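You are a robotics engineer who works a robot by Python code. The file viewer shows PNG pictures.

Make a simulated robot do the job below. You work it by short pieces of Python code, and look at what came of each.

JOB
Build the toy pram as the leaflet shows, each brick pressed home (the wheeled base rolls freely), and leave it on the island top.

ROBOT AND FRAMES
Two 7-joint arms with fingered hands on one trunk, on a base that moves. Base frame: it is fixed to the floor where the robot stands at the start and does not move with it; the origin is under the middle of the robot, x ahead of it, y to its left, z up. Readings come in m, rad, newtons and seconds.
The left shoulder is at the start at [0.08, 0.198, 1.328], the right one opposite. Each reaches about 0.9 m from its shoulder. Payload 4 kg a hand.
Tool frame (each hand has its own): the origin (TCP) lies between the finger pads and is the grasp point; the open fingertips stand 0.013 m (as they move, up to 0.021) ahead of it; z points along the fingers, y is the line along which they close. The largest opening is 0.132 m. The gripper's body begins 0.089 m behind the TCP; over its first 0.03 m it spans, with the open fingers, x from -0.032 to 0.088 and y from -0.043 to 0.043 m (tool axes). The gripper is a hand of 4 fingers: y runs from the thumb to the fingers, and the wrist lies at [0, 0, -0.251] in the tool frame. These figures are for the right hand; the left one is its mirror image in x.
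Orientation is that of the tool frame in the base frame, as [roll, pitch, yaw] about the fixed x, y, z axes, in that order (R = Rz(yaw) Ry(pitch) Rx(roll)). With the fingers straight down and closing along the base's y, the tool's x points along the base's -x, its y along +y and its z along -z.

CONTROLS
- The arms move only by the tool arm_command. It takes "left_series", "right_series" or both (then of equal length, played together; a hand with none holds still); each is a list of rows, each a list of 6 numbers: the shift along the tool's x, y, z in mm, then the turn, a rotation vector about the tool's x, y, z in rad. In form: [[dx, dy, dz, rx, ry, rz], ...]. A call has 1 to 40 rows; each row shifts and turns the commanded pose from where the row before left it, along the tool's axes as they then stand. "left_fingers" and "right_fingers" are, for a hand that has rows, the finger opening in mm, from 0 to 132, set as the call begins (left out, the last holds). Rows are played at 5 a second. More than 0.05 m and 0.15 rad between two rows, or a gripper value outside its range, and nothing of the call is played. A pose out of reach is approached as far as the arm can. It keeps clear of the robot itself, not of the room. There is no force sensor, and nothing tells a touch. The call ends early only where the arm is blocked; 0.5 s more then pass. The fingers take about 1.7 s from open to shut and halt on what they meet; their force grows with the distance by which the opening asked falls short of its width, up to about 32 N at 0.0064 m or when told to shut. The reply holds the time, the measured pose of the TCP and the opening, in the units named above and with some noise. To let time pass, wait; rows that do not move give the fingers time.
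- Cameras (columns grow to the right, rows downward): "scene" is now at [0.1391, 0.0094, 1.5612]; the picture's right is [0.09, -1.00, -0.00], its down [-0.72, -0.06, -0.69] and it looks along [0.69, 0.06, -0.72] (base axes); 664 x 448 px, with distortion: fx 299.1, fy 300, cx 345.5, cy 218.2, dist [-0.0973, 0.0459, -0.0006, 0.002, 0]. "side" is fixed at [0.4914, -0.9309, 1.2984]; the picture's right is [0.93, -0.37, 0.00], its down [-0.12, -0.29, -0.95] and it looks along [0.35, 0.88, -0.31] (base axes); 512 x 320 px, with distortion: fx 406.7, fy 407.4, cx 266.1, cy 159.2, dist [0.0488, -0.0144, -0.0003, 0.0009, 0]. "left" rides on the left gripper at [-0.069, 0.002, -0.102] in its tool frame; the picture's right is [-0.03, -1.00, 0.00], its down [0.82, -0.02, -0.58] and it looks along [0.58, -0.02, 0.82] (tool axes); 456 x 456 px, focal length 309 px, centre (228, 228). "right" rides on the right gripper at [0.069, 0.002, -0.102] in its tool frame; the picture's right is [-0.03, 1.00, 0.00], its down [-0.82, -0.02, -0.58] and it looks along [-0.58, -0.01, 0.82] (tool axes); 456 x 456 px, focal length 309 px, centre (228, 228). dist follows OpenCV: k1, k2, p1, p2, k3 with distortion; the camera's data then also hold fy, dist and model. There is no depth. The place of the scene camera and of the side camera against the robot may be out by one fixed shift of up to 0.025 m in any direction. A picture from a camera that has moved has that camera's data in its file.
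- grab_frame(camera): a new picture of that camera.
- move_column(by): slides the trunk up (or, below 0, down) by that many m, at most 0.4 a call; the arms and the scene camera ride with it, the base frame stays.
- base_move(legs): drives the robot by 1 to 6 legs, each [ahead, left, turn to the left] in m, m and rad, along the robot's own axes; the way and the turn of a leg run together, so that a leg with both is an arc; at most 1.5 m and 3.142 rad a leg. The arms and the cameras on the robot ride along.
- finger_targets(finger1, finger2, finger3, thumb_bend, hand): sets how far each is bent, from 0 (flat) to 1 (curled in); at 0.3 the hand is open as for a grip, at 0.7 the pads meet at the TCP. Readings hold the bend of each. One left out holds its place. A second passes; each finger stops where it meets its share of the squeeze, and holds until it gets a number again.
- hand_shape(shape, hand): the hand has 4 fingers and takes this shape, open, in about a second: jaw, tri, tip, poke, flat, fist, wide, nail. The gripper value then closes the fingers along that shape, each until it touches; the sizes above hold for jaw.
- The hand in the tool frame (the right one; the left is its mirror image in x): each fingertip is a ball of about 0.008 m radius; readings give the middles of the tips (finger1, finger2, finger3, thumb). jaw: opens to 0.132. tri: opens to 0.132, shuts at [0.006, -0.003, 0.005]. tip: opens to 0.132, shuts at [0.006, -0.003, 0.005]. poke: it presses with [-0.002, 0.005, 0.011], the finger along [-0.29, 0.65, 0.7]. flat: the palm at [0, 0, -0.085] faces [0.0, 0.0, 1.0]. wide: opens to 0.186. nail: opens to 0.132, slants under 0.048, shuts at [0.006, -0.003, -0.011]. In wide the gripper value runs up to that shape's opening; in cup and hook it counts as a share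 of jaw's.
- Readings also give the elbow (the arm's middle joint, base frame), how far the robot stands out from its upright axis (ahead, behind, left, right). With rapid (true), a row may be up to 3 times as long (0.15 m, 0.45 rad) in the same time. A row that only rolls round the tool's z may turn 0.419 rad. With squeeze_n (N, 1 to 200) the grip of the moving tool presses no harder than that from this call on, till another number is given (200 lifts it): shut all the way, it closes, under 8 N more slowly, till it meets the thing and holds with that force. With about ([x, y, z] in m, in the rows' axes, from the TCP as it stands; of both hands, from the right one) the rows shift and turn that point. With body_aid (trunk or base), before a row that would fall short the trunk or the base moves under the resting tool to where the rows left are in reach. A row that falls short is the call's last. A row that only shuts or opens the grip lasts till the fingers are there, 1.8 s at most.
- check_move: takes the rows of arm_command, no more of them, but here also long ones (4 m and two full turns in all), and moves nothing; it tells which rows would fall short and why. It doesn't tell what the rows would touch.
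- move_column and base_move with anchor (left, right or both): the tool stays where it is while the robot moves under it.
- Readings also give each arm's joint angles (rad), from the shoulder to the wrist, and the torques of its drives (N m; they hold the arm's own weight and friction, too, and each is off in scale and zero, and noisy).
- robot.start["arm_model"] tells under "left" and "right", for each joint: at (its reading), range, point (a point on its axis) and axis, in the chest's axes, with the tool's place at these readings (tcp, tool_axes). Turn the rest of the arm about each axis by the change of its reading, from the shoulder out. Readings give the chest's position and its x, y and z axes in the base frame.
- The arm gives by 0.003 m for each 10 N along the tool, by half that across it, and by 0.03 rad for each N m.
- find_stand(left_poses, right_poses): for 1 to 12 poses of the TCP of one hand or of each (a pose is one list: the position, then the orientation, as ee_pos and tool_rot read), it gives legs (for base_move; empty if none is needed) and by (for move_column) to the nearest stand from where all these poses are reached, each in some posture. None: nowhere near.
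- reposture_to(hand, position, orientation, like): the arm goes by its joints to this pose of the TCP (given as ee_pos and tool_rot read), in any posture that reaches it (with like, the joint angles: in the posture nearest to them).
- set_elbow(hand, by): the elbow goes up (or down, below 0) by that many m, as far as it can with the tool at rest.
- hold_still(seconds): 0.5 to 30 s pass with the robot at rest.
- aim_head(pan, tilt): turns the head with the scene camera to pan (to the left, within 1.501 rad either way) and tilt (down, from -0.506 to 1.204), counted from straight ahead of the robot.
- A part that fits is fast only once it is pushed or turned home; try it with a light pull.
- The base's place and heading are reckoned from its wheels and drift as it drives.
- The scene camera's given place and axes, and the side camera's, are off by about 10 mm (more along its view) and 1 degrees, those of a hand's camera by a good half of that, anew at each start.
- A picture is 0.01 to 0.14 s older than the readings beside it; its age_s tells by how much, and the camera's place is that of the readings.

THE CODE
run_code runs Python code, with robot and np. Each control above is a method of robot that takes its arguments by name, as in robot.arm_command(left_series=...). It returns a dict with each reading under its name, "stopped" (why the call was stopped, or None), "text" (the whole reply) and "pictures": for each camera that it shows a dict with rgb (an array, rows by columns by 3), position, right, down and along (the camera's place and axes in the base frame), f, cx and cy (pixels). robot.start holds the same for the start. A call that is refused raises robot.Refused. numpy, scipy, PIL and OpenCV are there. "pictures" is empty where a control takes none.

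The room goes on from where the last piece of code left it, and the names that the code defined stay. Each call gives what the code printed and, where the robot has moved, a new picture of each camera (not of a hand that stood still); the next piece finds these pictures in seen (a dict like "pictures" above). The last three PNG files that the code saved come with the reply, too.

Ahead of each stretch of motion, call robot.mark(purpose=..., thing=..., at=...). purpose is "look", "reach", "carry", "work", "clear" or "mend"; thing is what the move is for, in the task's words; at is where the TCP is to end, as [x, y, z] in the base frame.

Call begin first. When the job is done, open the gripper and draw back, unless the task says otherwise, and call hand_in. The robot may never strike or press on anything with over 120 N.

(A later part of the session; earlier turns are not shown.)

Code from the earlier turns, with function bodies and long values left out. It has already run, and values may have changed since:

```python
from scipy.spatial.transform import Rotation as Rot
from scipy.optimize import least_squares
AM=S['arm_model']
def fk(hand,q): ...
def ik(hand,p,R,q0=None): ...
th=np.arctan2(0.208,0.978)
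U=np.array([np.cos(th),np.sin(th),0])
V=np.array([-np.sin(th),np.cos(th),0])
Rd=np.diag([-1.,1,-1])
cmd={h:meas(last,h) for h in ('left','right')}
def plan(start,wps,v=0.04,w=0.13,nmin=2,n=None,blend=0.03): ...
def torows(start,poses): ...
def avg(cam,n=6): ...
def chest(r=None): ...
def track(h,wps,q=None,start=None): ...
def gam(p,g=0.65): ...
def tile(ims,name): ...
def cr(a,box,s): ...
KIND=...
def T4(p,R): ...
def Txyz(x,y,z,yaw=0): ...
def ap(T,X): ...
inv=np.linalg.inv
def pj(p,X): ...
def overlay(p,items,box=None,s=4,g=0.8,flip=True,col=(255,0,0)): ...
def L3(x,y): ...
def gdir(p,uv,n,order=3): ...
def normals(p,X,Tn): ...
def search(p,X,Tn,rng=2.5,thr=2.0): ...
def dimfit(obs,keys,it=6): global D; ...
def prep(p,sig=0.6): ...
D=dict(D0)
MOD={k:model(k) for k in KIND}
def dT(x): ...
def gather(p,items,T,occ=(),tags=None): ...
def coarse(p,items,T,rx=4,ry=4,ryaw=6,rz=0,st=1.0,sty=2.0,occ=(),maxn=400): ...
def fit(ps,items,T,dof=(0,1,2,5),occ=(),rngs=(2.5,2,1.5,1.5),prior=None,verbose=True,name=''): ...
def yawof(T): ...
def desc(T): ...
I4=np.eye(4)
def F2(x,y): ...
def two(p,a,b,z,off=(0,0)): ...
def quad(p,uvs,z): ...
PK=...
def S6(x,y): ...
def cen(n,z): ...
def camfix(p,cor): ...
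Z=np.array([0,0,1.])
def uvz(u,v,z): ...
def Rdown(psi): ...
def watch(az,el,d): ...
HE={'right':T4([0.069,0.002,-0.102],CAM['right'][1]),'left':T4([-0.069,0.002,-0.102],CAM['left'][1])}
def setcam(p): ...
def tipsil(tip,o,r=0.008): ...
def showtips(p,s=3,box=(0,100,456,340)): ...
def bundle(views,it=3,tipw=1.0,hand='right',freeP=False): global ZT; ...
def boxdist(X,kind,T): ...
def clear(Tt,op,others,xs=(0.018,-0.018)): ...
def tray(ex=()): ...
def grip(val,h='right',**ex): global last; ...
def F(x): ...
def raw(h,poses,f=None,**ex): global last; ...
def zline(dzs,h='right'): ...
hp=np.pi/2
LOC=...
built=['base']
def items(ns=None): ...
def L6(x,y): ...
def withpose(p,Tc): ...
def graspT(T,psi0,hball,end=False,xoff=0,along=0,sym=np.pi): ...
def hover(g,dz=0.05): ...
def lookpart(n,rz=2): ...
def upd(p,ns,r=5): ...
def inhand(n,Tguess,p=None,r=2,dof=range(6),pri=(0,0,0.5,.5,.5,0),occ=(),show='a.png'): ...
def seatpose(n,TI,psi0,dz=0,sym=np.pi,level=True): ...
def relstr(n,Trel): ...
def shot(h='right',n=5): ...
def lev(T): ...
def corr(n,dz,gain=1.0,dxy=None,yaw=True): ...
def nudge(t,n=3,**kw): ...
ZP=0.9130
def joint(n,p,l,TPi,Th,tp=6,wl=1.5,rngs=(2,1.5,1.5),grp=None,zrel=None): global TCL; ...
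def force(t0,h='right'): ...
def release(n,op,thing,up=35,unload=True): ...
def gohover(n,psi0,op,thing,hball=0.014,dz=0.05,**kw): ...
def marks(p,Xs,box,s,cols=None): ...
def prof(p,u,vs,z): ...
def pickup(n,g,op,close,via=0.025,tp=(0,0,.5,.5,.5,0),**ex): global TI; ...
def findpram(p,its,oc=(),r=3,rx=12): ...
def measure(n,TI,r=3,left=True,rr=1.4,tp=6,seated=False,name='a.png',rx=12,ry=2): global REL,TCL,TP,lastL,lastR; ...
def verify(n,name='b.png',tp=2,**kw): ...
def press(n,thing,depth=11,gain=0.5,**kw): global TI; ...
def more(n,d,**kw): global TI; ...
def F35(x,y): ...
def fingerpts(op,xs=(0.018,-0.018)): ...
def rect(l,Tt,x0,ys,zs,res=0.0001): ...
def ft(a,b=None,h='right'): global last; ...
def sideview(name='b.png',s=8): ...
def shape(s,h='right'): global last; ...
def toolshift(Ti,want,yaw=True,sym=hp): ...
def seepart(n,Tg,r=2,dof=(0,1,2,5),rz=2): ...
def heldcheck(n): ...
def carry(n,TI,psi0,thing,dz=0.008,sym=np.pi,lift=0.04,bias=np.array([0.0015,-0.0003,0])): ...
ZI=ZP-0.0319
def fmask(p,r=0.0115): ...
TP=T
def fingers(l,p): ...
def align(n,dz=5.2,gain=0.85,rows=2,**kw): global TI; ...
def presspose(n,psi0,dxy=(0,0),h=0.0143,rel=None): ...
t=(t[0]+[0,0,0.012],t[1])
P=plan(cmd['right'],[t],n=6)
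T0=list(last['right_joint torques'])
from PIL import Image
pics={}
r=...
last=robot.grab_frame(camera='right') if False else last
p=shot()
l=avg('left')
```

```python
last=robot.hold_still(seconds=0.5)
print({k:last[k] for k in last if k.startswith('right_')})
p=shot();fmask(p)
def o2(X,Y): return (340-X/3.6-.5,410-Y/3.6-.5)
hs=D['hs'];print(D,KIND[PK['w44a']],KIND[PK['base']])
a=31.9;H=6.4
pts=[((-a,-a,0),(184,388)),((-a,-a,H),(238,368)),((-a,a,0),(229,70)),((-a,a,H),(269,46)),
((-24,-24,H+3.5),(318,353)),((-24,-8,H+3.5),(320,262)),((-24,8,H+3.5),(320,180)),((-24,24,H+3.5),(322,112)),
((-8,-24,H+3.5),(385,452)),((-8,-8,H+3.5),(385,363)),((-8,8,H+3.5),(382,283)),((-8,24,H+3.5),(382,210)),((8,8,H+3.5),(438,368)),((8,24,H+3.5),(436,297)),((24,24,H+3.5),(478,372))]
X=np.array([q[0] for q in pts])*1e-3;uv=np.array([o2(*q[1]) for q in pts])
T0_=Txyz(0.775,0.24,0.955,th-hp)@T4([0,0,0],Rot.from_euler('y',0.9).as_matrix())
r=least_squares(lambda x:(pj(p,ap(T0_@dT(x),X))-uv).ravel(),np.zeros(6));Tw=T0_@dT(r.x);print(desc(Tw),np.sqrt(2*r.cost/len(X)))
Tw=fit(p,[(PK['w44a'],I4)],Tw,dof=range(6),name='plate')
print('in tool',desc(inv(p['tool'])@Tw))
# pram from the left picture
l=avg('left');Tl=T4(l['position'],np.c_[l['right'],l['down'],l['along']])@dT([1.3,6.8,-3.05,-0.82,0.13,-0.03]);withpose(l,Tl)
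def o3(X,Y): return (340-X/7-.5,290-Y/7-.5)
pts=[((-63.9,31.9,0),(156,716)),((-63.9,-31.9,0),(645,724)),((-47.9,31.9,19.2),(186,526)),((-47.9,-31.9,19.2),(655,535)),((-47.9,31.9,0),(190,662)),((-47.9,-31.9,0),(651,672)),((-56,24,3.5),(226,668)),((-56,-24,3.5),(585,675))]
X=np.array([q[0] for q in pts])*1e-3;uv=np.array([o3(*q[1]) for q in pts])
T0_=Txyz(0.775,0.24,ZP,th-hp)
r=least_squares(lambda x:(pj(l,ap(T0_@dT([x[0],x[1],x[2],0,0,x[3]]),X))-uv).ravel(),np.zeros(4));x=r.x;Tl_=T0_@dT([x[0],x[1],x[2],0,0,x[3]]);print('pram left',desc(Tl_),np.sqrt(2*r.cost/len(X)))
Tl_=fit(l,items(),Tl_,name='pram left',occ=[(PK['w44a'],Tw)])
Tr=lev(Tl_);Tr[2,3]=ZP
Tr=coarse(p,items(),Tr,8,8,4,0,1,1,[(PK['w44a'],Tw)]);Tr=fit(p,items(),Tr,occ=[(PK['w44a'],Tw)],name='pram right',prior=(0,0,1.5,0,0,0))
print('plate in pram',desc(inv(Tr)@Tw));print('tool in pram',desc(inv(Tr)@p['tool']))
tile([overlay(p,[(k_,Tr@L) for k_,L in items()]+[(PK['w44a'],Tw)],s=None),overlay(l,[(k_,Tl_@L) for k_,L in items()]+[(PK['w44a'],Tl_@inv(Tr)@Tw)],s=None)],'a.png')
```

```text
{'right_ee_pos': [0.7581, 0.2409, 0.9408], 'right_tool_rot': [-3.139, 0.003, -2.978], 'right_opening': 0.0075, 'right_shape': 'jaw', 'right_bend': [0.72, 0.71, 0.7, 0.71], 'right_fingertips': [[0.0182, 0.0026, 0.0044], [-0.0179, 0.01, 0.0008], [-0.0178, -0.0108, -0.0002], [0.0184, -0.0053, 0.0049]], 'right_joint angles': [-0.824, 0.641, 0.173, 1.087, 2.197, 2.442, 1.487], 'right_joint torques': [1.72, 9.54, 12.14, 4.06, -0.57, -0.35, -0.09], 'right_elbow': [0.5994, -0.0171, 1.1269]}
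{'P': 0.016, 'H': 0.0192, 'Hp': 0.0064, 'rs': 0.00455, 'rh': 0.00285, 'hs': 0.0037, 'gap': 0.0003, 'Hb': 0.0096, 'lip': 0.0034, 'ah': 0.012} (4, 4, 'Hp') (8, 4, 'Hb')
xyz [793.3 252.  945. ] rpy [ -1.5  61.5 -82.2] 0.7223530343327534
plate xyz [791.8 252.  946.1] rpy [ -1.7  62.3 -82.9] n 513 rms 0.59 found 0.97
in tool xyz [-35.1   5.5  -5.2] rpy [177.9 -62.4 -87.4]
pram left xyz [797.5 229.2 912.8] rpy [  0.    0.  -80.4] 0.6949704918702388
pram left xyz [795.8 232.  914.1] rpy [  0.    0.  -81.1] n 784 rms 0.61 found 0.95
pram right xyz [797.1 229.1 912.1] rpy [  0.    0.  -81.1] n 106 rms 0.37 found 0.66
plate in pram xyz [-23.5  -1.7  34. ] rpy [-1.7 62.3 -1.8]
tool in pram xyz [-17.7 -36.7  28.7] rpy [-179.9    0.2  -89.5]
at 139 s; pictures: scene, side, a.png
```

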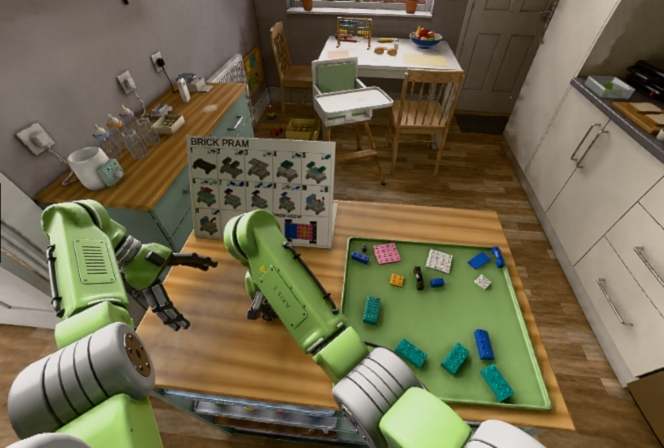

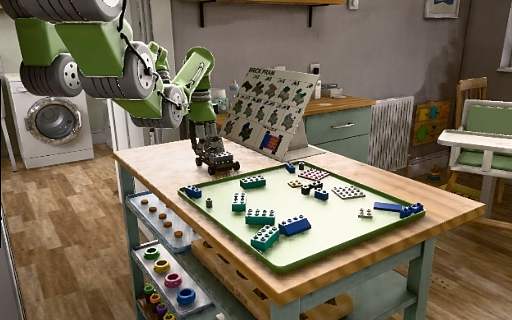

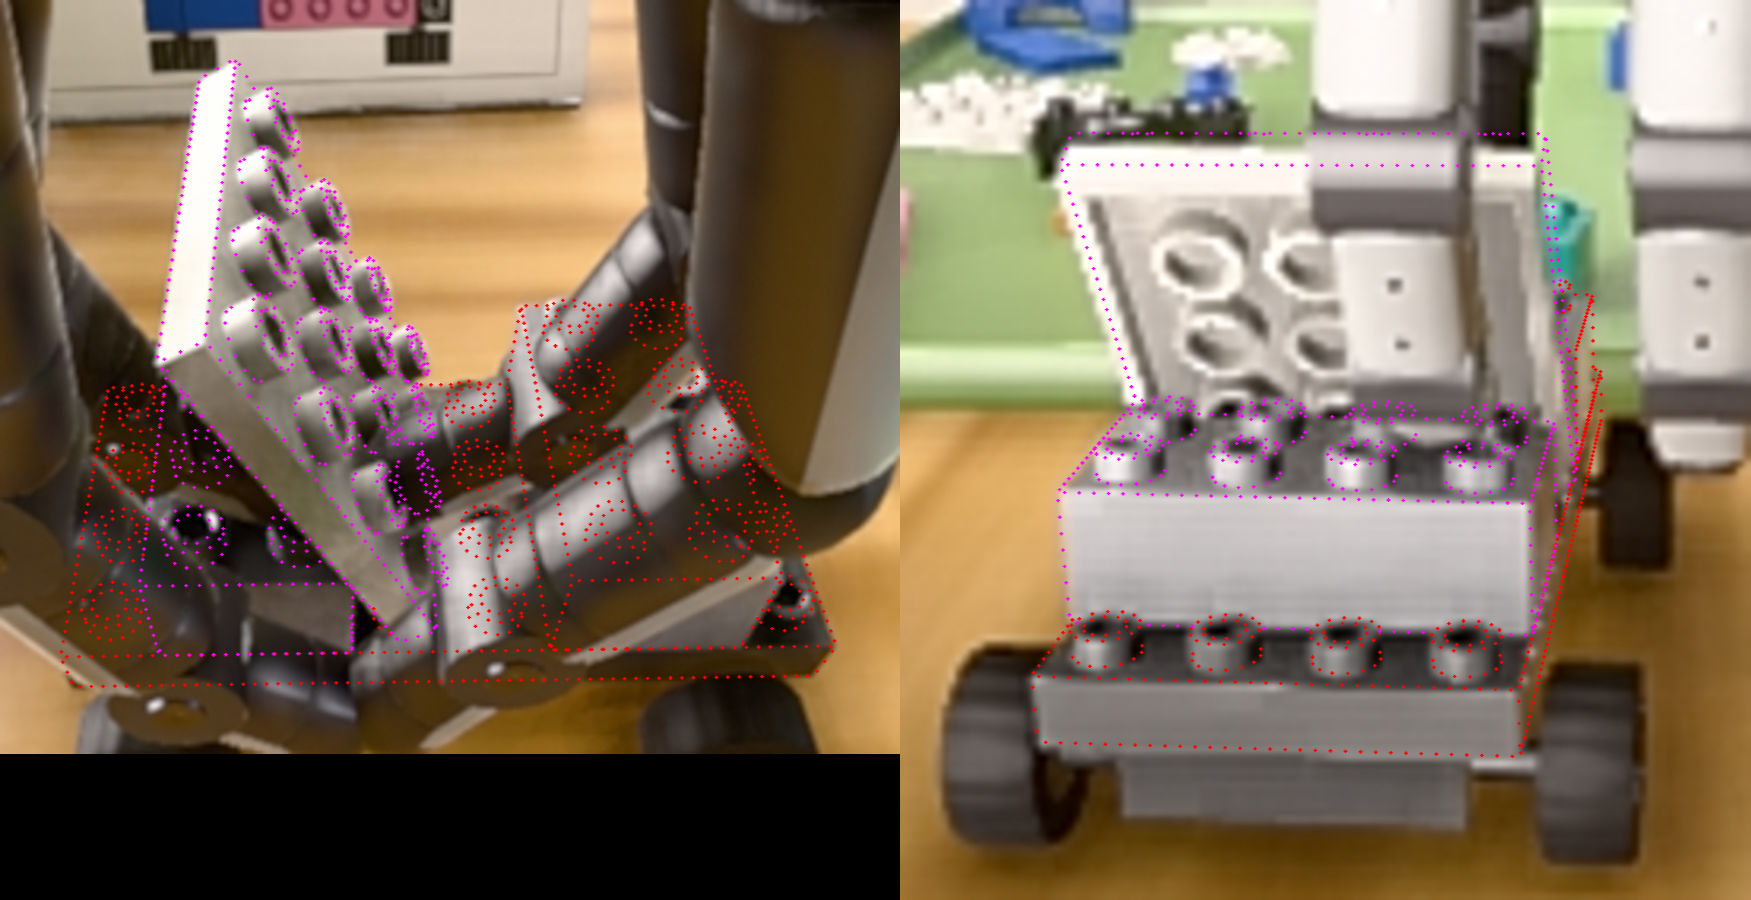

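```python
TP=Tr.copy();TP[2,3]=0.9127;TCL=TP@inv(Tl_)@Tl
def state(Tw0,name='a.png',tilts=range(-24,13,4),left=True):
    """pram and a loose tilted plate"""
    global TP,TCL,TW
    p=shot();fmask(p);k=[(PK['w44a'],I4)]
    l=withpose(avg('left'),TCL);fingers(l,p)
    T=coarse(l,items(),TP,16,2,2,0,1,1,[(k[0][0],Tw0)],maxn=300);T=fit([l,p],items(),T,occ=[(k[0][0],Tw0)],name='pram',prior=(0,0,1.5,0,0,0))
    Tw0=T@inv(TP)@Tw0;TP=T;best=None
    for a in tilts:
        piv=TP@Txyz(-0.016,0,0.0192);T1=piv@T4([0,0,0],Rot.from_euler('y',np.radians(a)).as_matrix())@inv(piv)@Tw0
        T1=coarse(p,k,T1,8,2,0,2,1,2,maxn=200);T1=fit(p,k,T1,dof=range(6),verbose=False,rngs=(2.5,1.5))
        X,Tn=gather(p,k,T1,());q,n=normals(p,ap(T1,X),Tn@T1[:3,:3].T);s=np.sqrt(np.minimum(gdir(p,q[None],n[None],1),25)).mean()
        if best is None or s>best[0]: best=(s,T1)
    TW=fit(p,k,best[1],dof=range(6),name='plate');print('score',best[0],'plate in pram',desc(inv(TP)@TW),'| tool in pram',desc(inv(TP)@p['tool']))
    al=[(k_,TP@L) for k_,L in items()]+[(k[0][0],TW)];tile([overlay(q,al,s=None) for q in (p,l)],name);return p,l
p0,R0=cmd['right'];Xp=TP[:3,0]
robot.mark(purpose='mend',thing='white 4x4 plate',at=F(p0+[0,0,0.012]))
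raw('right',[(p0+Z*z*1e-3+Xp*x*1e-3,R0) for x,z in [(0,0),(0,1),(0,4),(-1,8),(-3,11),(-4,12)]],f=15)
print(last['right_fingertips'],last['right_bend'])
p,l=state(Tw)
```

```text
t 141.5 stopped None chest z 1.3502
right pos [0.7573 0.2455 0.948 ] uvz [0.7918 0.0826 0.948 ] err mm [-1.9595 -0.3179 -1.7711] rot err [-0.0037  0.0004  0.0027] open 0.0148 q [-0.827, 0.653, 0.188, 1.075, 2.175, 2.473, 1.466]
   torq [0.9, 12.13, 14.82, 5.03, -0.25, 0.21, 0.0]
[[0.0179, 0.0147, 0.0052], [-0.0183, 0.0208, 0.0065], [-0.0181, -0.0166, 0.006], [0.0182, -0.0156, 0.0047]] [0.66, 0.61, 0.65, 0.65]
pram xyz [794.7 237.3 912.8] rpy [  0.   0. -82.] n 1027 rms 0.53 found 0.84
plate xyz [788.9 259.9 942.5] rpy [ -4.7  54.8 -85.7] n 589 rms 0.58 found 0.77
score 2.492560171674341 plate in pram xyz [-23.1  -2.6  29.7] rpy [-4.7 54.8 -3.7] | tool in pram xyz [-13.3 -35.9  35.2] rpy [-179.8   -0.1  -88.6]
at 142 s; pictures: scene, right, side, a.png
```

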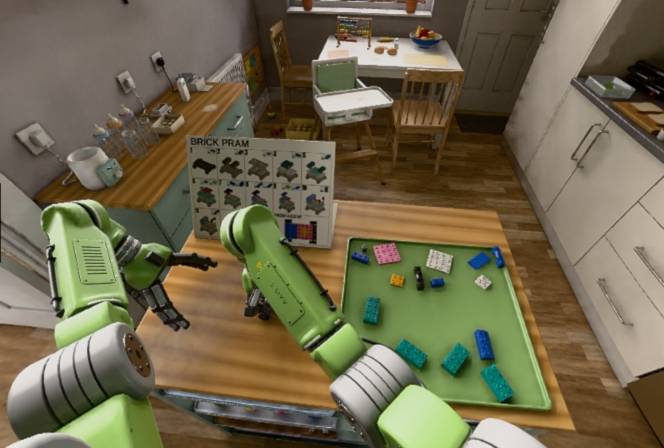

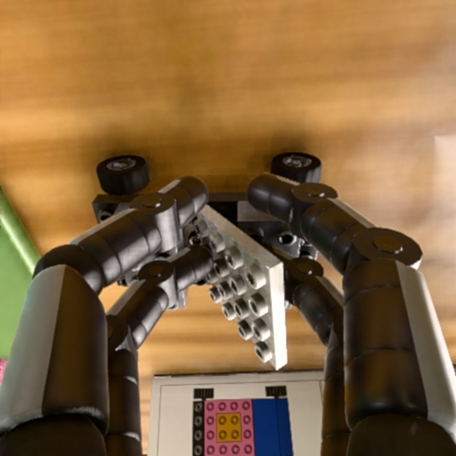

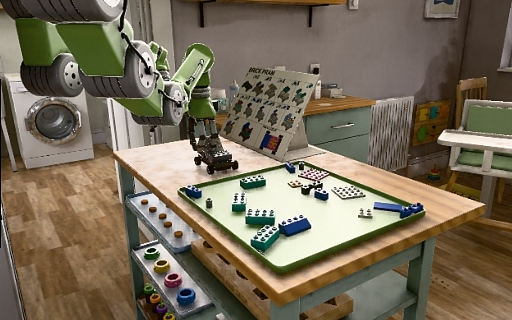

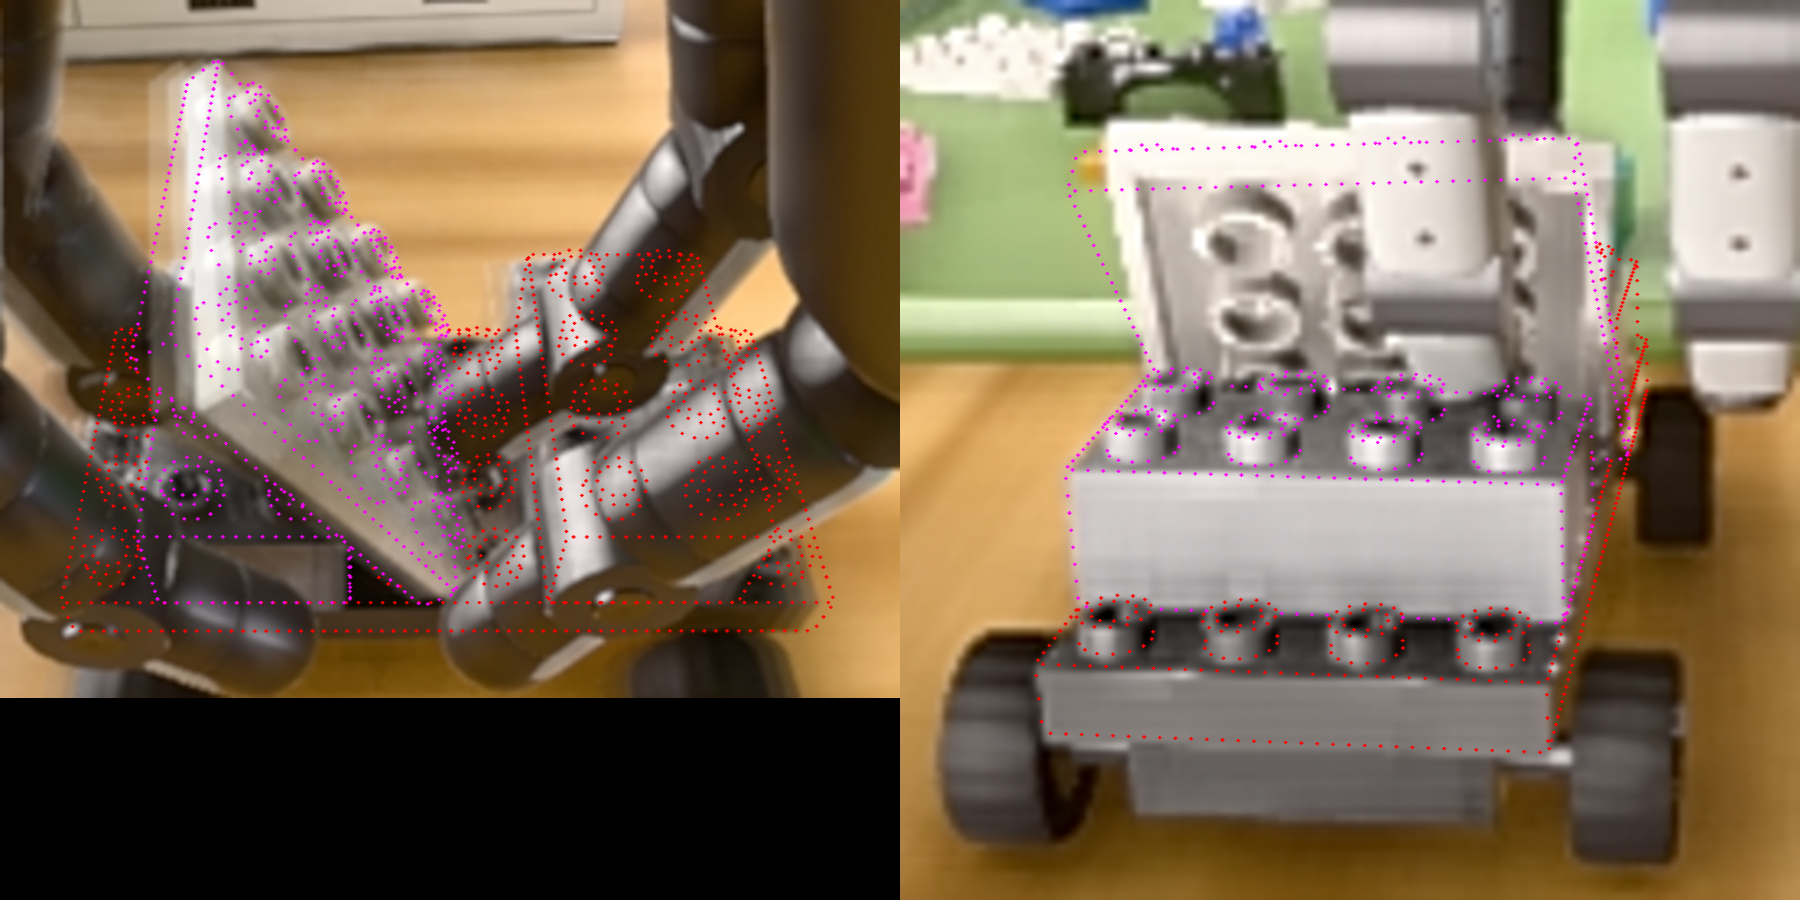

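```python
last=robot.hold_still(seconds=0.5);print(last['right_fingertips'],last['right_bend'],last['right_ee_pos'])
p,l=state(TW,tilts=range(-8,17,4))
```

```text
[[0.0179, 0.0147, 0.0052], [-0.0174, 0.0157, 0.0045], [-0.0181, -0.0166, 0.006], [0.0182, -0.0156, 0.0047]] [0.66, 0.65, 0.65, 0.65] [0.7572, 0.2455, 0.9479]
pram xyz [794.5 237.9 913.2] rpy [  0.    0.  -81.9] n 950 rms 0.56 found 0.88
plate xyz [793.6 260.1 939.2] rpy [ -4.8  54.8 -84.5] n 579 rms 0.61 found 0.72
score 2.946481982997422 plate in pram xyz [-22.1   2.2  26. ] rpy [-4.8 54.8 -2.6] | tool in pram xyz [-12.8 -35.9  34.7] rpy [-179.7   -0.1  -88.7]
at 143 s; pictures: scene, side, a.png
```

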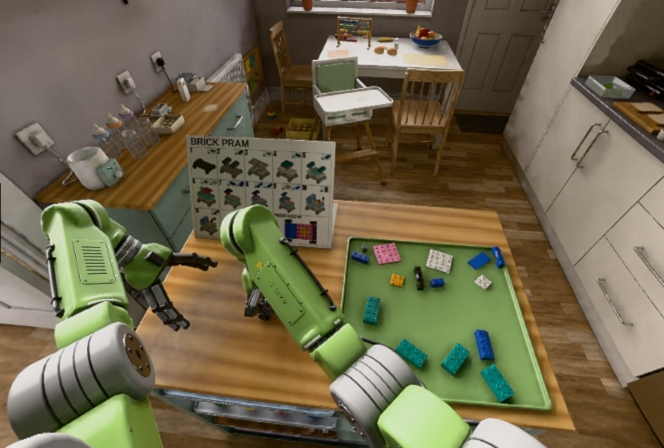

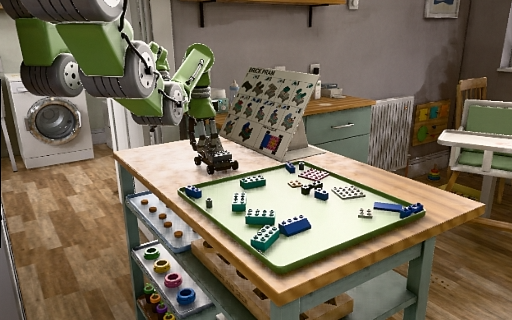

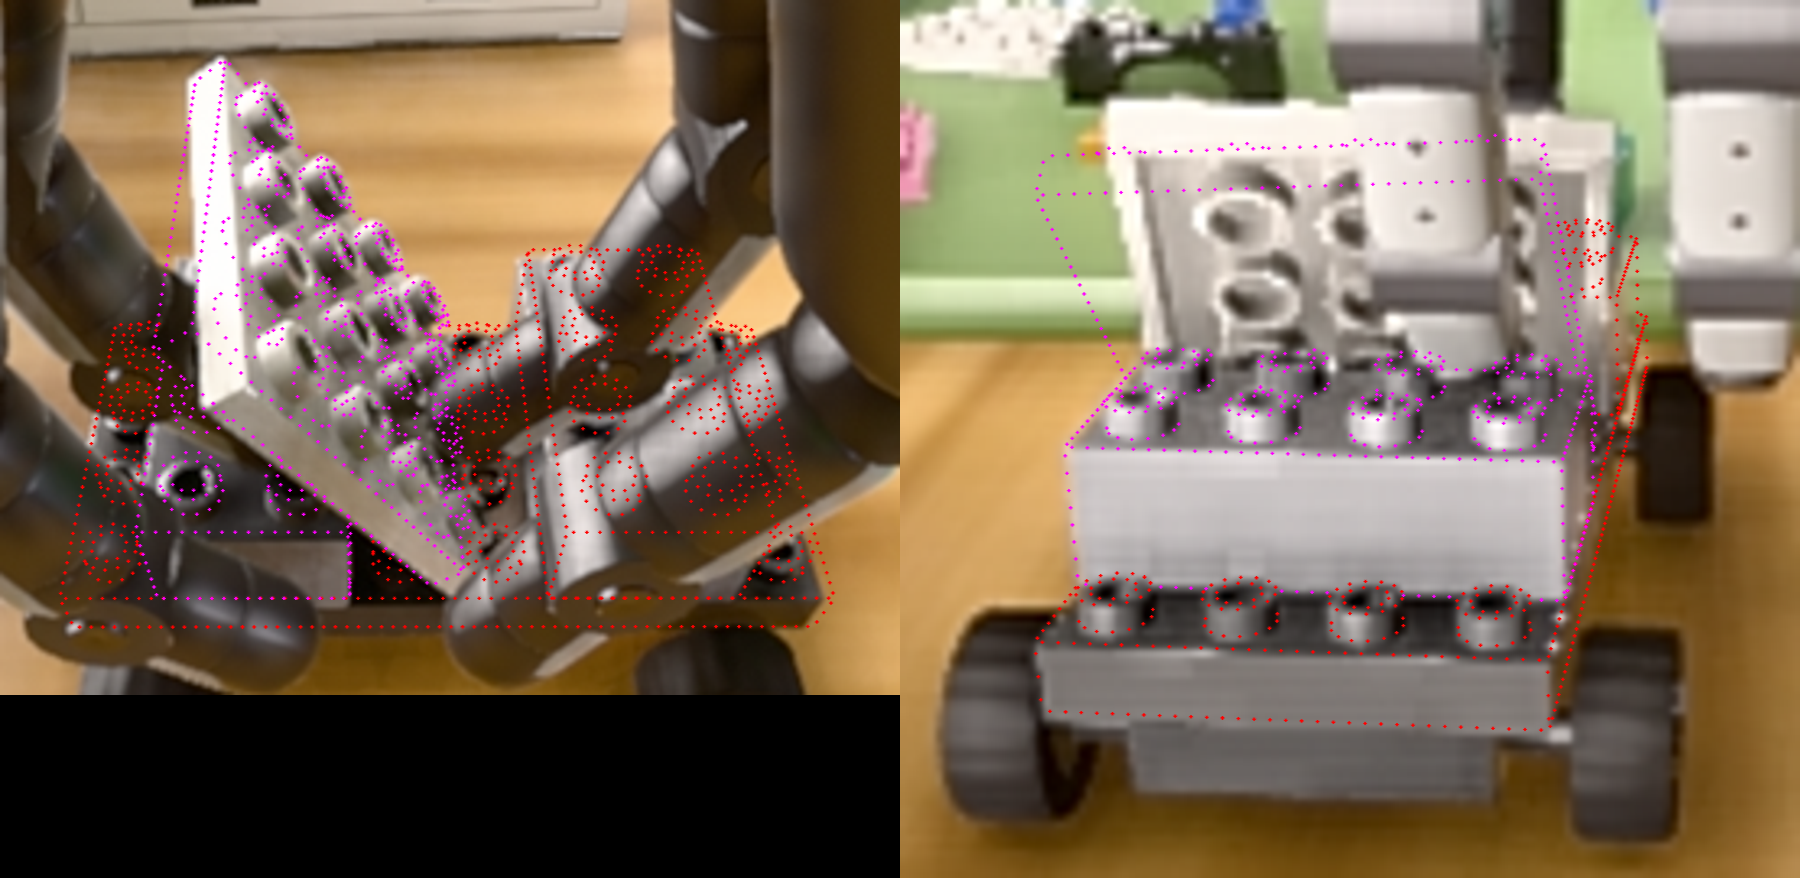

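```python
p0,R0=cmd['right'];Xp=TP[:3,0]
raw('right',[(p0+Z*z*1e-3+Xp*x*1e-3,R0) for x,z in [(-3,4),(-5,6),(-6,6),(-6,6),(-6,6),(-6,6),(-6,6)]],f=100)
print(last['right_fingertips'],last['right_bend'])
import time;time.sleep(1.0)
p=shot();l=avg('left')
cr(gam(p,.7),(60,120,340,390),3.4).rotate(180).save('a.png')
cr(gam(l,.7),(200,140,340,280),7).rotate(180).save('b.png')
```

```text
t 144.4 stopped None chest z 1.3439
right pos [0.7576 0.2507 0.9555] uvz [0.7932 0.0876 0.9555] err mm [-0.817  -1.0585 -0.2711] rot err [-0.0057  0.0001  0.0027] open 0.0988 q [-0.834, 0.686, 0.182, 1.07, 2.142, 2.519, 1.438]
   torq [0.78, 12.08, 15.05, 5.01, -0.21, 0.18, -0.07]
[[0.0185, 0.0581, 0.0044], [-0.0182, 0.0577, 0.005], [-0.0187, -0.0579, 0.0052], [0.0179, -0.0583, 0.0058]] [0.4, 0.4, 0.4, 0.4]
at 144 s; pictures: scene, right, side, a.png, b.png
```

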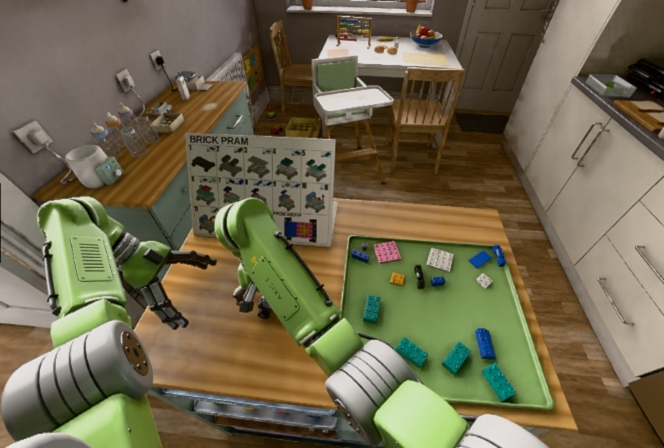

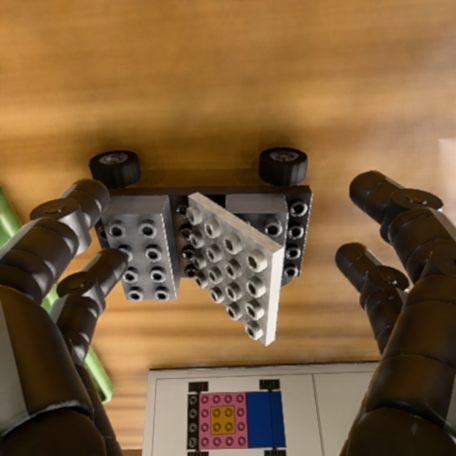

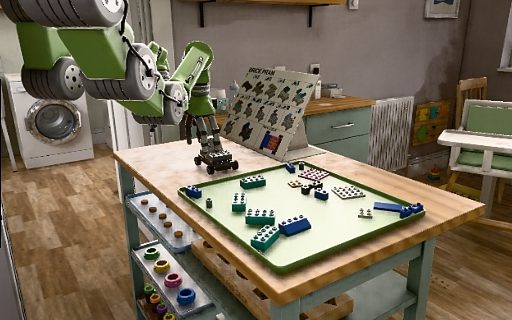

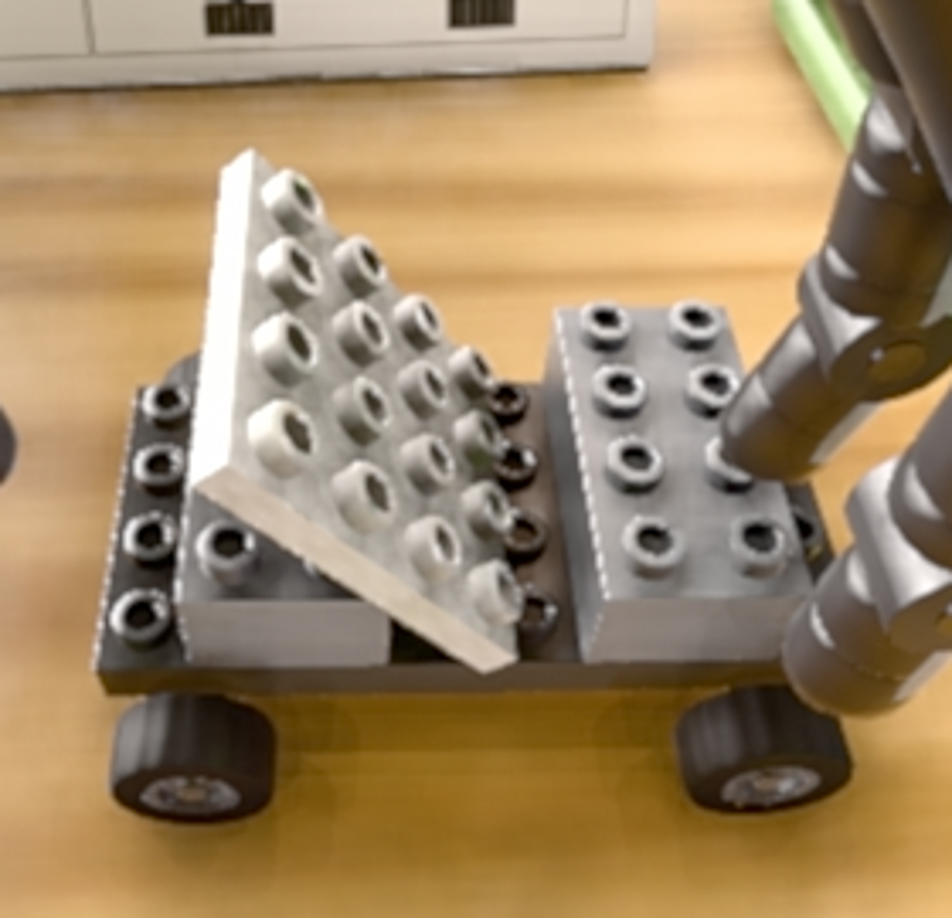

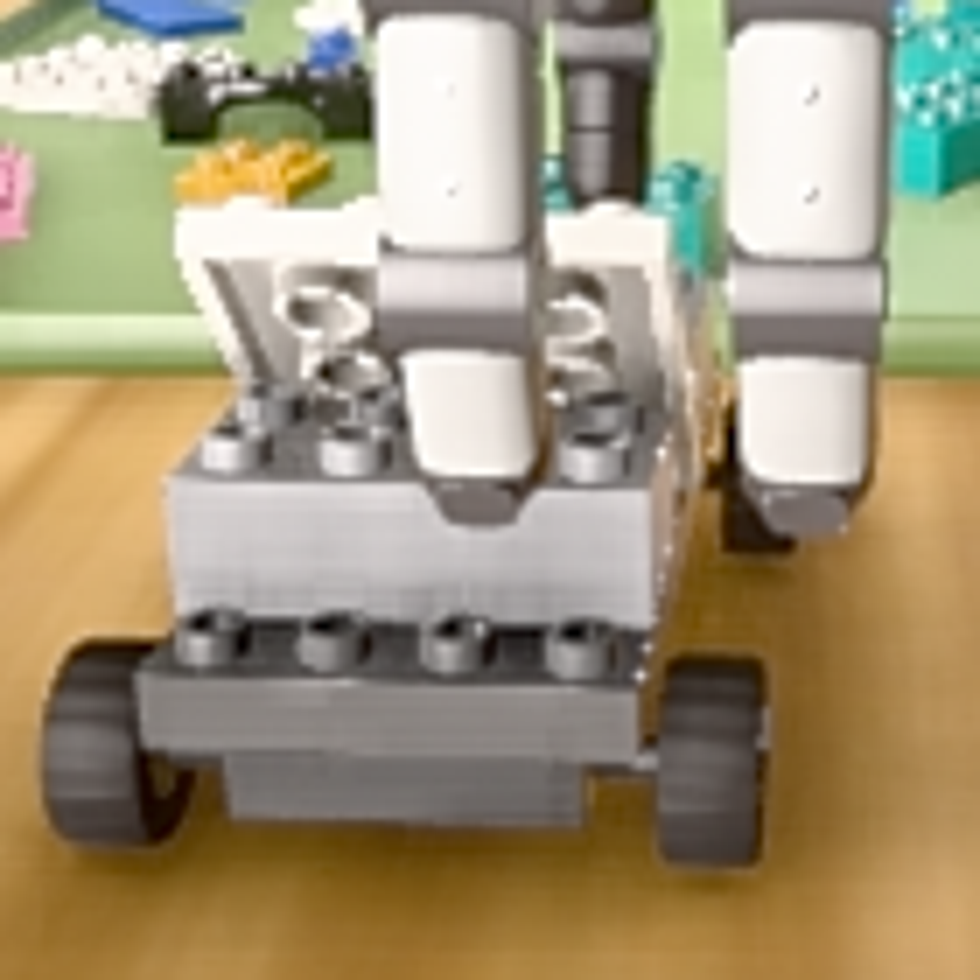

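```python
fmask(p)
def o2(X,Y): return (340-X/3.4-.5,390-Y/3.4-.5)
a=31.7;H=6.4;S=H+3.7
pts=[((-a,-a,0),(193,485)),((-a,-a,H),(230,464)),((-a,a,0),(221,167)),((-a,a,H),(252,148)),((a,-a,0),(484,672)),((a,-a,H),(517,657)),
((-24,-24,S),(296,435)),((-24,-8,S),(298,347)),((-24,8,S),(300,267)),((-24,24,S),(303,196)),((-8,-24,S),(377,492)),((-8,24,S),(368,260)),((8,-24,S),(445,546)),((8,24,S),(427,318)),((24,24,S),(480,370))]
X=np.array([q[0] for q in pts])*1e-3;uv=np.array([o2(*q[1]) for q in pts])
r=least_squares(lambda x:(pj(p,ap(TW@dT(x),X))-uv).ravel(),np.zeros(6));Tw=TW@dT(r.x);print(desc(Tw),np.sqrt(2*r.cost/len(X)))
k=[(PK['w44a'],I4)]
TW=fit(p,k,Tw,dof=range(6),name='plate');oc=[(k[0][0],TW)]
T=findpram(p,items(),oc,3,10);TP=fit(p,items(),T,occ=oc,name='pram',prior=(0,0,1.5,0,0,0))
for n in ['greyA','greyB']: print(desc(inv(TP)@fit(p,[(PK[n],I4)],TP@LOC[n],dof=range(6),occ=oc,name=n)))
withpose(l,TCL);fingers(l,p);T2=fit(l,items(),coarse(l,items(),TP,0,5,0,7,.8,1,oc,maxn=300),dof=(1,2),occ=oc,name='left');TCL=TP@inv(T2)@TCL;withpose(l,TCL)
print('plate in pram',desc(inv(TP)@TW),'| tool in pram',desc(inv(TP)@p['tool']),'uv',TP[:3,3]@U,TP[:3,3]@V)
al=[(k_,TP@L) for k_,L in items()]+oc;tile([overlay(q,al,s=None) for q in (p,l)],'a.png')
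print(HE['right'],Rd)
```

```text
xyz [789.7 258.  937.7] rpy [  0.1  50.7 -80.5] 0.4342121637456213
plate xyz [789.4 257.9 938.2] rpy [  0.1  50.8 -80.7] n 684 rms 0.53 found 0.95
pram xyz [795.  238.  912.4] rpy [  0.   0. -81.] n 917 rms 0.55 found 0.94
greyA xyz [788.8 268.7 914.3] rpy [0.2 0.5 8.5] n 122 rms 0.38 found 0.96
xyz [-31.3  -1.3   1.9] rpy [ 0.2  0.5 89.5]
greyB xyz [799.4 206.4 913.1] rpy [   0.6   -0.5 -171.1] n 368 rms 0.40 found 0.96
xyz [31.9 -0.6  0.6] rpy [  0.6  -0.5 -90.1]
left xyz [795.3 238.  913.2] rpy [  0.   0. -81.] n 658 rms 0.62 found 0.96
plate in pram xyz [-20.6  -2.5  25.7] rpy [ 0.1 50.8  0.3] | tool in pram xyz [-18.4 -35.   43.1] rpy [-179.7   -0.1  -89.6] uv 0.8271437785772235 0.0673795194211601
[[-0.0295 -0.8173 -0.5754  0.0799]
 [ 0.9996 -0.0213 -0.021   0.0018]
 [ 0.0049 -0.5758  0.8176 -0.1072]
 [ 0.      0.      0.      1.    ]] [[-1.  0.  0.]
 [ 0.  1.  0.]
 [ 0.  0. -1.]]
at 144 s; pictures: a.png
```

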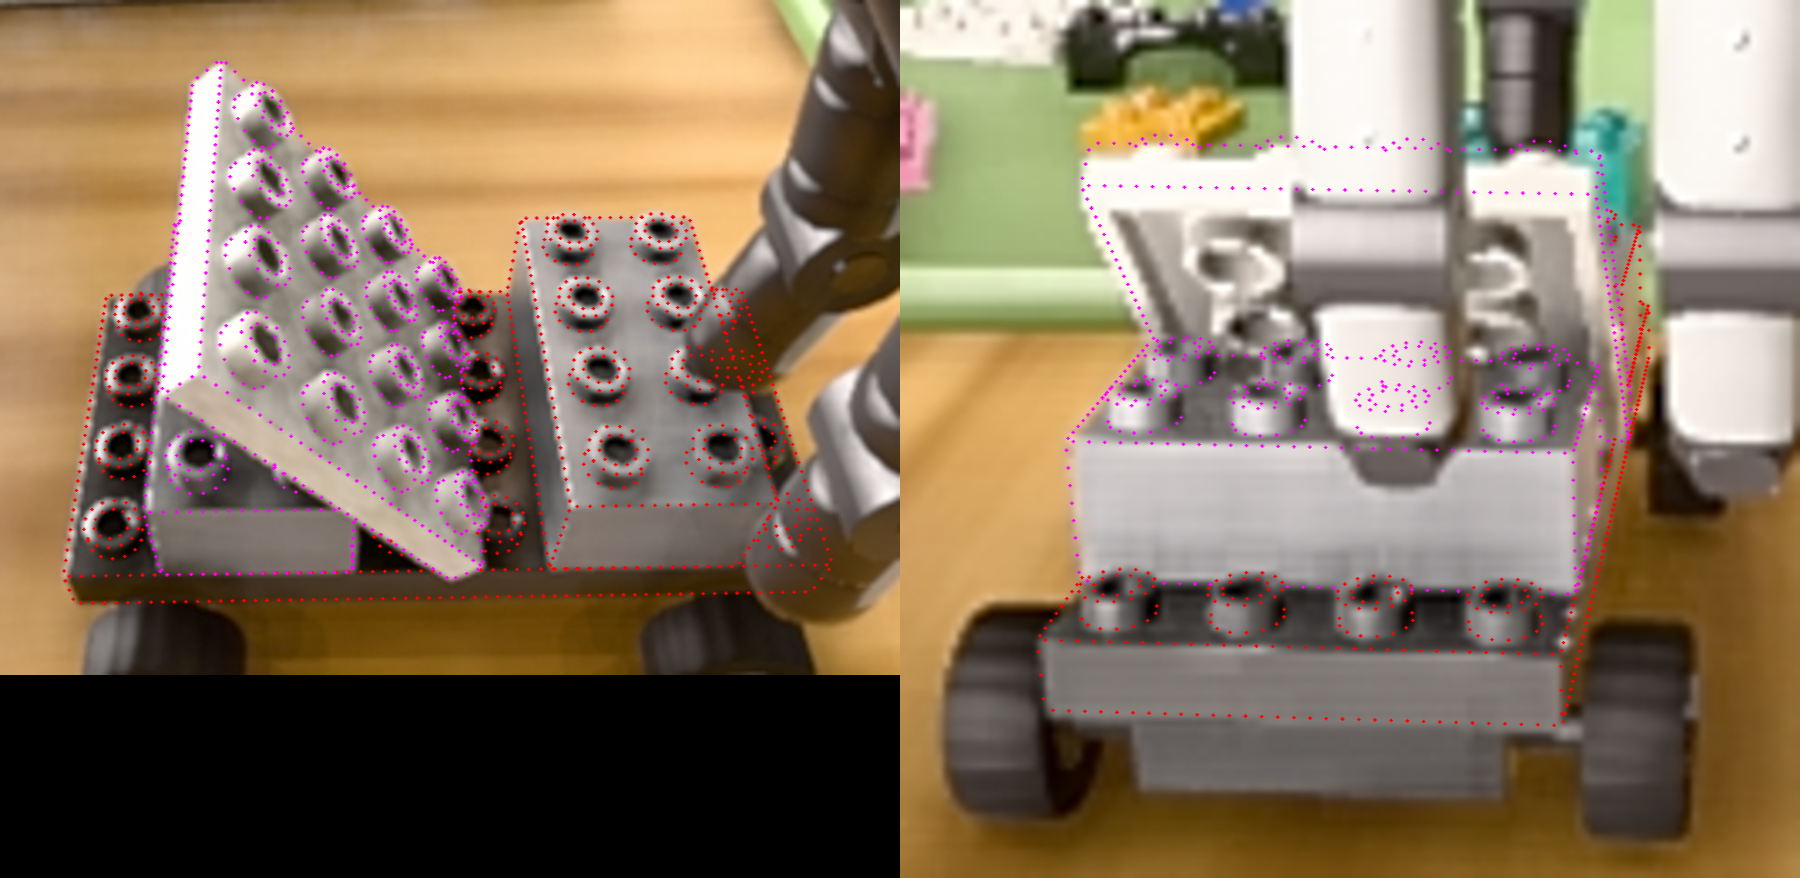

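```python
def onpart(T,hball,psi_rel,xoff=0):
    """tool pose square to a part at T (any tilt); psi_rel: turn of the tool about the part's z"""
    R=T[:3,:3]@Rot.from_euler('z',psi_rel).as_matrix()@Rd
    return ap(T,np.array([0,0,hball+0.005]))-R[:,0]*xoff,R
def pramthings(extra={}): return {**{n:(PK[n],TP@LOC[n]) for n in built},**extra}
g=onpart(TW,0.0038,np.pi);print('tool x in pram',TP[:3,:3].T@g[1][:,0],'z',TP[:3,:3].T@g[1][:,2])
pre=(g[0]-g[1][:,2]*0.03,g[1]);p0,R0=cmd['right']
rv=Rot.from_matrix(R0.T@g[1]).as_rotvec();print(np.linalg.norm(rv))
W=[(p0+[0,0,0.032],R0@Rot.from_rotvec(rv*0.04).as_matrix()),(ap(TP,np.array([0.005,-0.012,0.075])),R0@Rot.from_rotvec(rv*0.6).as_matrix()),pre]
pl=plan(cmd['right'],W,blend=0.012)
ob=pramthings({'plate':(PK['w44a'],TW)})
for q in pl: print(np.round(ap(inv(TP),q[0])*1000),clear(T4(*q),0.1,ob)[:1],clear(T4(*q),0.082,ob)[:1],'cam z over top',round((ap(T4(*q),np.array([0.1,0,-0.1]))[2]-ZI)*1000))
print(clear(T4(*g),0.082,ob),clear(T4(*g),0.0634,ob))
print(robot.check_move(right_series=torows(cmd['right'],plan(cmd['right'],W+[g],blend=0.012)))['text'])
```

```text
tool x in pram [ 0.6326  0.003  -0.7745] z [-0.7745 -0.0024 -0.6326]
1.7557512538124964
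[-19. -34.  58.] [(17.7, 'plate')] [(11.9, 'plate')] cam z over top 188
[-18. -33.  75.] [(33.1, 'plate')] [(27.2, 'plate')] cam z over top 202
[-15. -30.  75.] [(33.1, 'greyB')] [(28.3, 'plate')] cam z over top 195
[-12. -27.  75.] [(29.5, 'greyB')] [(27.3, 'plate')] cam z over top 188
[ -9. -25.  75.] [(27.4, 'greyB')] [(25.7, 'plate')] cam z over top 181
[ -6. -22.  75.] [(24.9, 'greyB')] [(24.7, 'plate')] cam z over top 172
[ -3. -19.  75.] [(23.4, 'greyB')] [(24.3, 'greyB')] cam z over top 164
[  0. -16.  75.] [(21.8, 'greyB')] [(22.9, 'greyB')] cam z over top 154
[  3. -14.  75.] [(20.8, 'greyB')] [(22.1, 'greyB')] cam z over top 145
[  5. -11.  73.] [(18.3, 'greyB')] [(19.8, 'greyB')] cam z over top 134
[  6. -10.  69.] [(15.0, 'greyB')] [(15.5, 'greyB')] cam z over top 120
[ 7. -8. 64.] [(14.5, 'greyB')] [(12.8, 'greyB')] cam z over top 107
[ 8. -6. 60.] [(15.8, 'greyB')] [(10.8, 'greyB')] cam z over top 94
[ 8. -5. 56.] [(17.0, 'greyB')] [(10.8, 'greyB')] cam z over top 82
[ 9. -3. 52.] [(18.5, 'greyB')] [(11.7, 'greyB')] cam z over top 72
[ 9. -2. 50.] [(19.2, 'greyB')] [(12.0, 'greyB')] cam z over top 67
[(8.7, 'plate'), (9.1, 'greyA'), (12.1, 'base')] [(-0.6, 'plate'), (2.6, 'greyA'), (5.4, 'base')]
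right hand would fall short: row 12, 13, 14, 15, 16, 17 (row 12: joint 5 at its end (1 is at the shoulder); short by 0.004 m and 0.122 rad; another posture of the arm reaches the last pose; with body_aid the robot looks for a place from which the rows are in reach)
right fingertips at the last pose, as now bent (base frame): [[0.733, 0.234, 0.926], [0.729, 0.256, 0.954], [0.844, 0.275, 0.954], [0.847, 0.253, 0.925]]
at 144 s; pictures: scene, side
```

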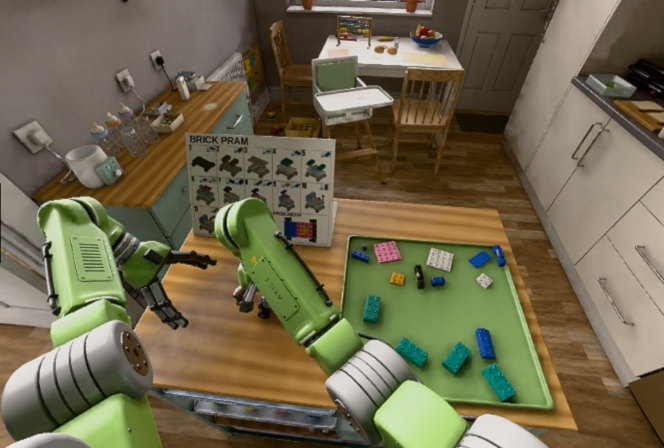

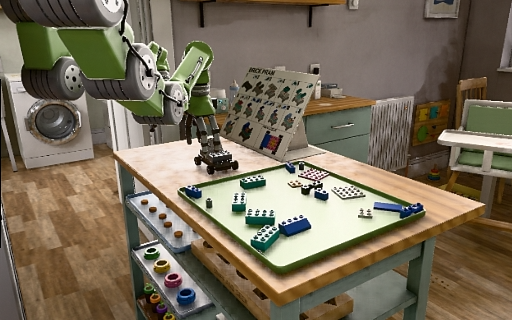

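```python
np.set_printoptions(precision=3,suppress=True,linewidth=170)
cp,cR=chest();q0=np.array(last['right_joint angles']);rg=np.array(AM['right']['range'])
tr=track('right',W+[g]);print(tr[::2])
rng=np.random.default_rng(0)
for nm,gg in (('psi90',g),('psi-90',onpart(TW,0.0038,0))):
    sols=[]
    for i in range(25):
        q,e,er=ik('right',cR.T@(gg[0]-cp),cR.T@gg[1],np.r_[q0[:4]+rng.normal(0,.3,4),rng.uniform(rg[4:,0],rg[4:,1])])
        if e<1e-3 and er<1e-2: sols.append(np.r_[q,(cR@fk('right',q)[2][3]+cp),(cR@fk('right',q)[2][5]+cp)])
    print(nm);print(np.array(sorted(sols,key=lambda s:s[4])))
```

```text
[[-0.832  0.661  0.23   1.089  2.102  2.569  1.373  0.     0.   ]
 [-0.82   0.546  0.317  1.224  2.121  2.552  1.206  0.     0.   ]
 [-0.788  0.435  0.325  1.388  2.272  2.407  1.096  0.     0.   ]
 [-0.737  0.343  0.317  1.519  2.459  2.251  0.974  0.     0.   ]
 [-0.669  0.273  0.298  1.609  2.668  2.101  0.821  0.     0.   ]
 [-0.598  0.471 -0.211  1.911  2.862  2.     0.625  0.     0.007]
 [-0.591  0.482 -0.212  1.88   2.862  2.01   0.401  0.002  0.152]
 [-0.579  0.515 -0.212  1.816  2.862  2.053  0.149  0.004  0.287]
 [-0.632  0.534 -0.212  1.731  2.862  1.949  0.173  0.005  0.345]]
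psi90
[[-0.483  0.103  0.527  1.192 -2.862  1.615  0.05   0.585 -0.132  1.063  0.821  0.059  1.103]
 [-0.483  0.103  0.527  1.192 -2.862  1.615  0.05   0.585 -0.132  1.063  0.821  0.059  1.103]
 [-0.483  0.103  0.527  1.192 -2.862  1.615  0.05   0.585 -0.132  1.063  0.821  0.059  1.103]
 [-0.483  0.103  0.527  1.192 -2.862  1.615  0.05   0.585 -0.132  1.063  0.821  0.059  1.103]
 [-0.483  0.103  0.527  1.192 -2.862  1.615  0.05   0.585 -0.132  1.063  0.821  0.059  1.103]
 [-0.483  0.103  0.527  1.192 -2.862  1.615  0.05   0.585 -0.132  1.063  0.821  0.059  1.103]
 [-0.483  0.079  0.582  1.148 -2.856  1.604  0.046  0.584 -0.133  1.066  0.821  0.059  1.103]
 [-0.483  0.04   0.676  1.071 -2.843  1.583  0.038  0.584 -0.133  1.073  0.821  0.059  1.103]
 [-0.483 -0.071  0.98   0.786 -2.791  1.497  0.004  0.582 -0.134  1.102  0.821  0.059  1.103]
 [-0.483  0.097  0.542  1.18   1.242 -1.612 -2.132  0.584 -0.133  1.064  0.821  0.059  1.103]
 [-0.483  0.217  0.276  1.373  1.254 -1.657 -2.08   0.586 -0.131  1.049  0.821  0.059  1.103]
 [-0.483  0.231  0.246  1.392  1.255 -1.661 -2.076  0.586 -0.131  1.048  0.821  0.059  1.103]
 [-0.483  0.264  0.178  1.437  1.258 -1.669 -2.067  0.587 -0.131  1.045  0.821  0.059  1.103]
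 [-0.483  0.351 -0.002  1.544  1.262 -1.684 -2.05   0.587 -0.13   1.041  0.821  0.059  1.103]
 [-0.483  0.373 -0.046  1.569  1.263 -1.686 -2.047  0.588 -0.13   1.04   0.821  0.059  1.103]
 [-0.483  0.384 -0.069  1.582  1.263 -1.687 -2.046  0.588 -0.13   1.04   0.821  0.059  1.103]]
psi-90
[[-0.481 -0.107  1.498  0.035 -2.62   1.274  3.002  0.591 -0.127  1.182  0.823  0.058  1.102]
 [-0.481 -0.107  1.498  0.035 -2.62   1.274  3.002  0.591 -0.127  1.182  0.823  0.058  1.102]
 [-0.481 -0.107  1.498  0.035 -2.62   1.274  3.002  0.591 -0.127  1.182  0.823  0.058  1.102]
 [-0.483 -0.107  1.108  0.643  1.216 -1.453  0.82   0.583 -0.134  1.117  0.822  0.059  1.103]
 [-0.483 -0.063  0.955  0.811  1.221 -1.505  0.883  0.583 -0.134  1.099  0.822  0.059  1.103]
 [-0.483 -0.11   1.503  0.035  1.222 -1.271  0.579  0.591 -0.127  1.183  0.822  0.059  1.103]
 [-0.483 -0.04   0.886  0.88   1.225 -1.526  0.909  0.583 -0.134  1.092  0.822  0.059  1.103]
 [-0.483 -0.039  0.885  0.881  1.225 -1.527  0.909  0.583 -0.134  1.092  0.822  0.059  1.103]
 [-0.483 -0.006  0.794  0.966  1.229 -1.552  0.939  0.583 -0.134  1.083  0.822  0.059  1.103]
 [-0.483 -0.006  0.792  0.969  1.229 -1.553  0.94   0.583 -0.134  1.083  0.822  0.059  1.103]
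 [-0.483  0.003  0.77   0.989  1.23  -1.559  0.947  0.583 -0.134  1.081  0.822  0.059  1.103]
 [-0.483  0.242  0.224  1.407  1.256 -1.664  1.069  0.587 -0.131  1.047  0.822  0.059  1.103]
 [-0.483  0.305  0.093  1.489  1.26  -1.677  1.084  0.587 -0.13   1.043  0.822  0.059  1.103]
 [-0.483  0.351 -0.002  1.544  1.262 -1.684  1.092  0.587 -0.13   1.041  0.822  0.059  1.103]
 [-0.483  0.427 -0.155  1.627  1.264 -1.689  1.098  0.588 -0.13   1.039  0.822  0.059  1.103]
 [-0.483  0.447 -0.194  1.647  1.264 -1.69   1.099  0.588 -0.13   1.039  0.822  0.059  1.103]]
at 144 s; pictures: none, as the robot has not moved
```

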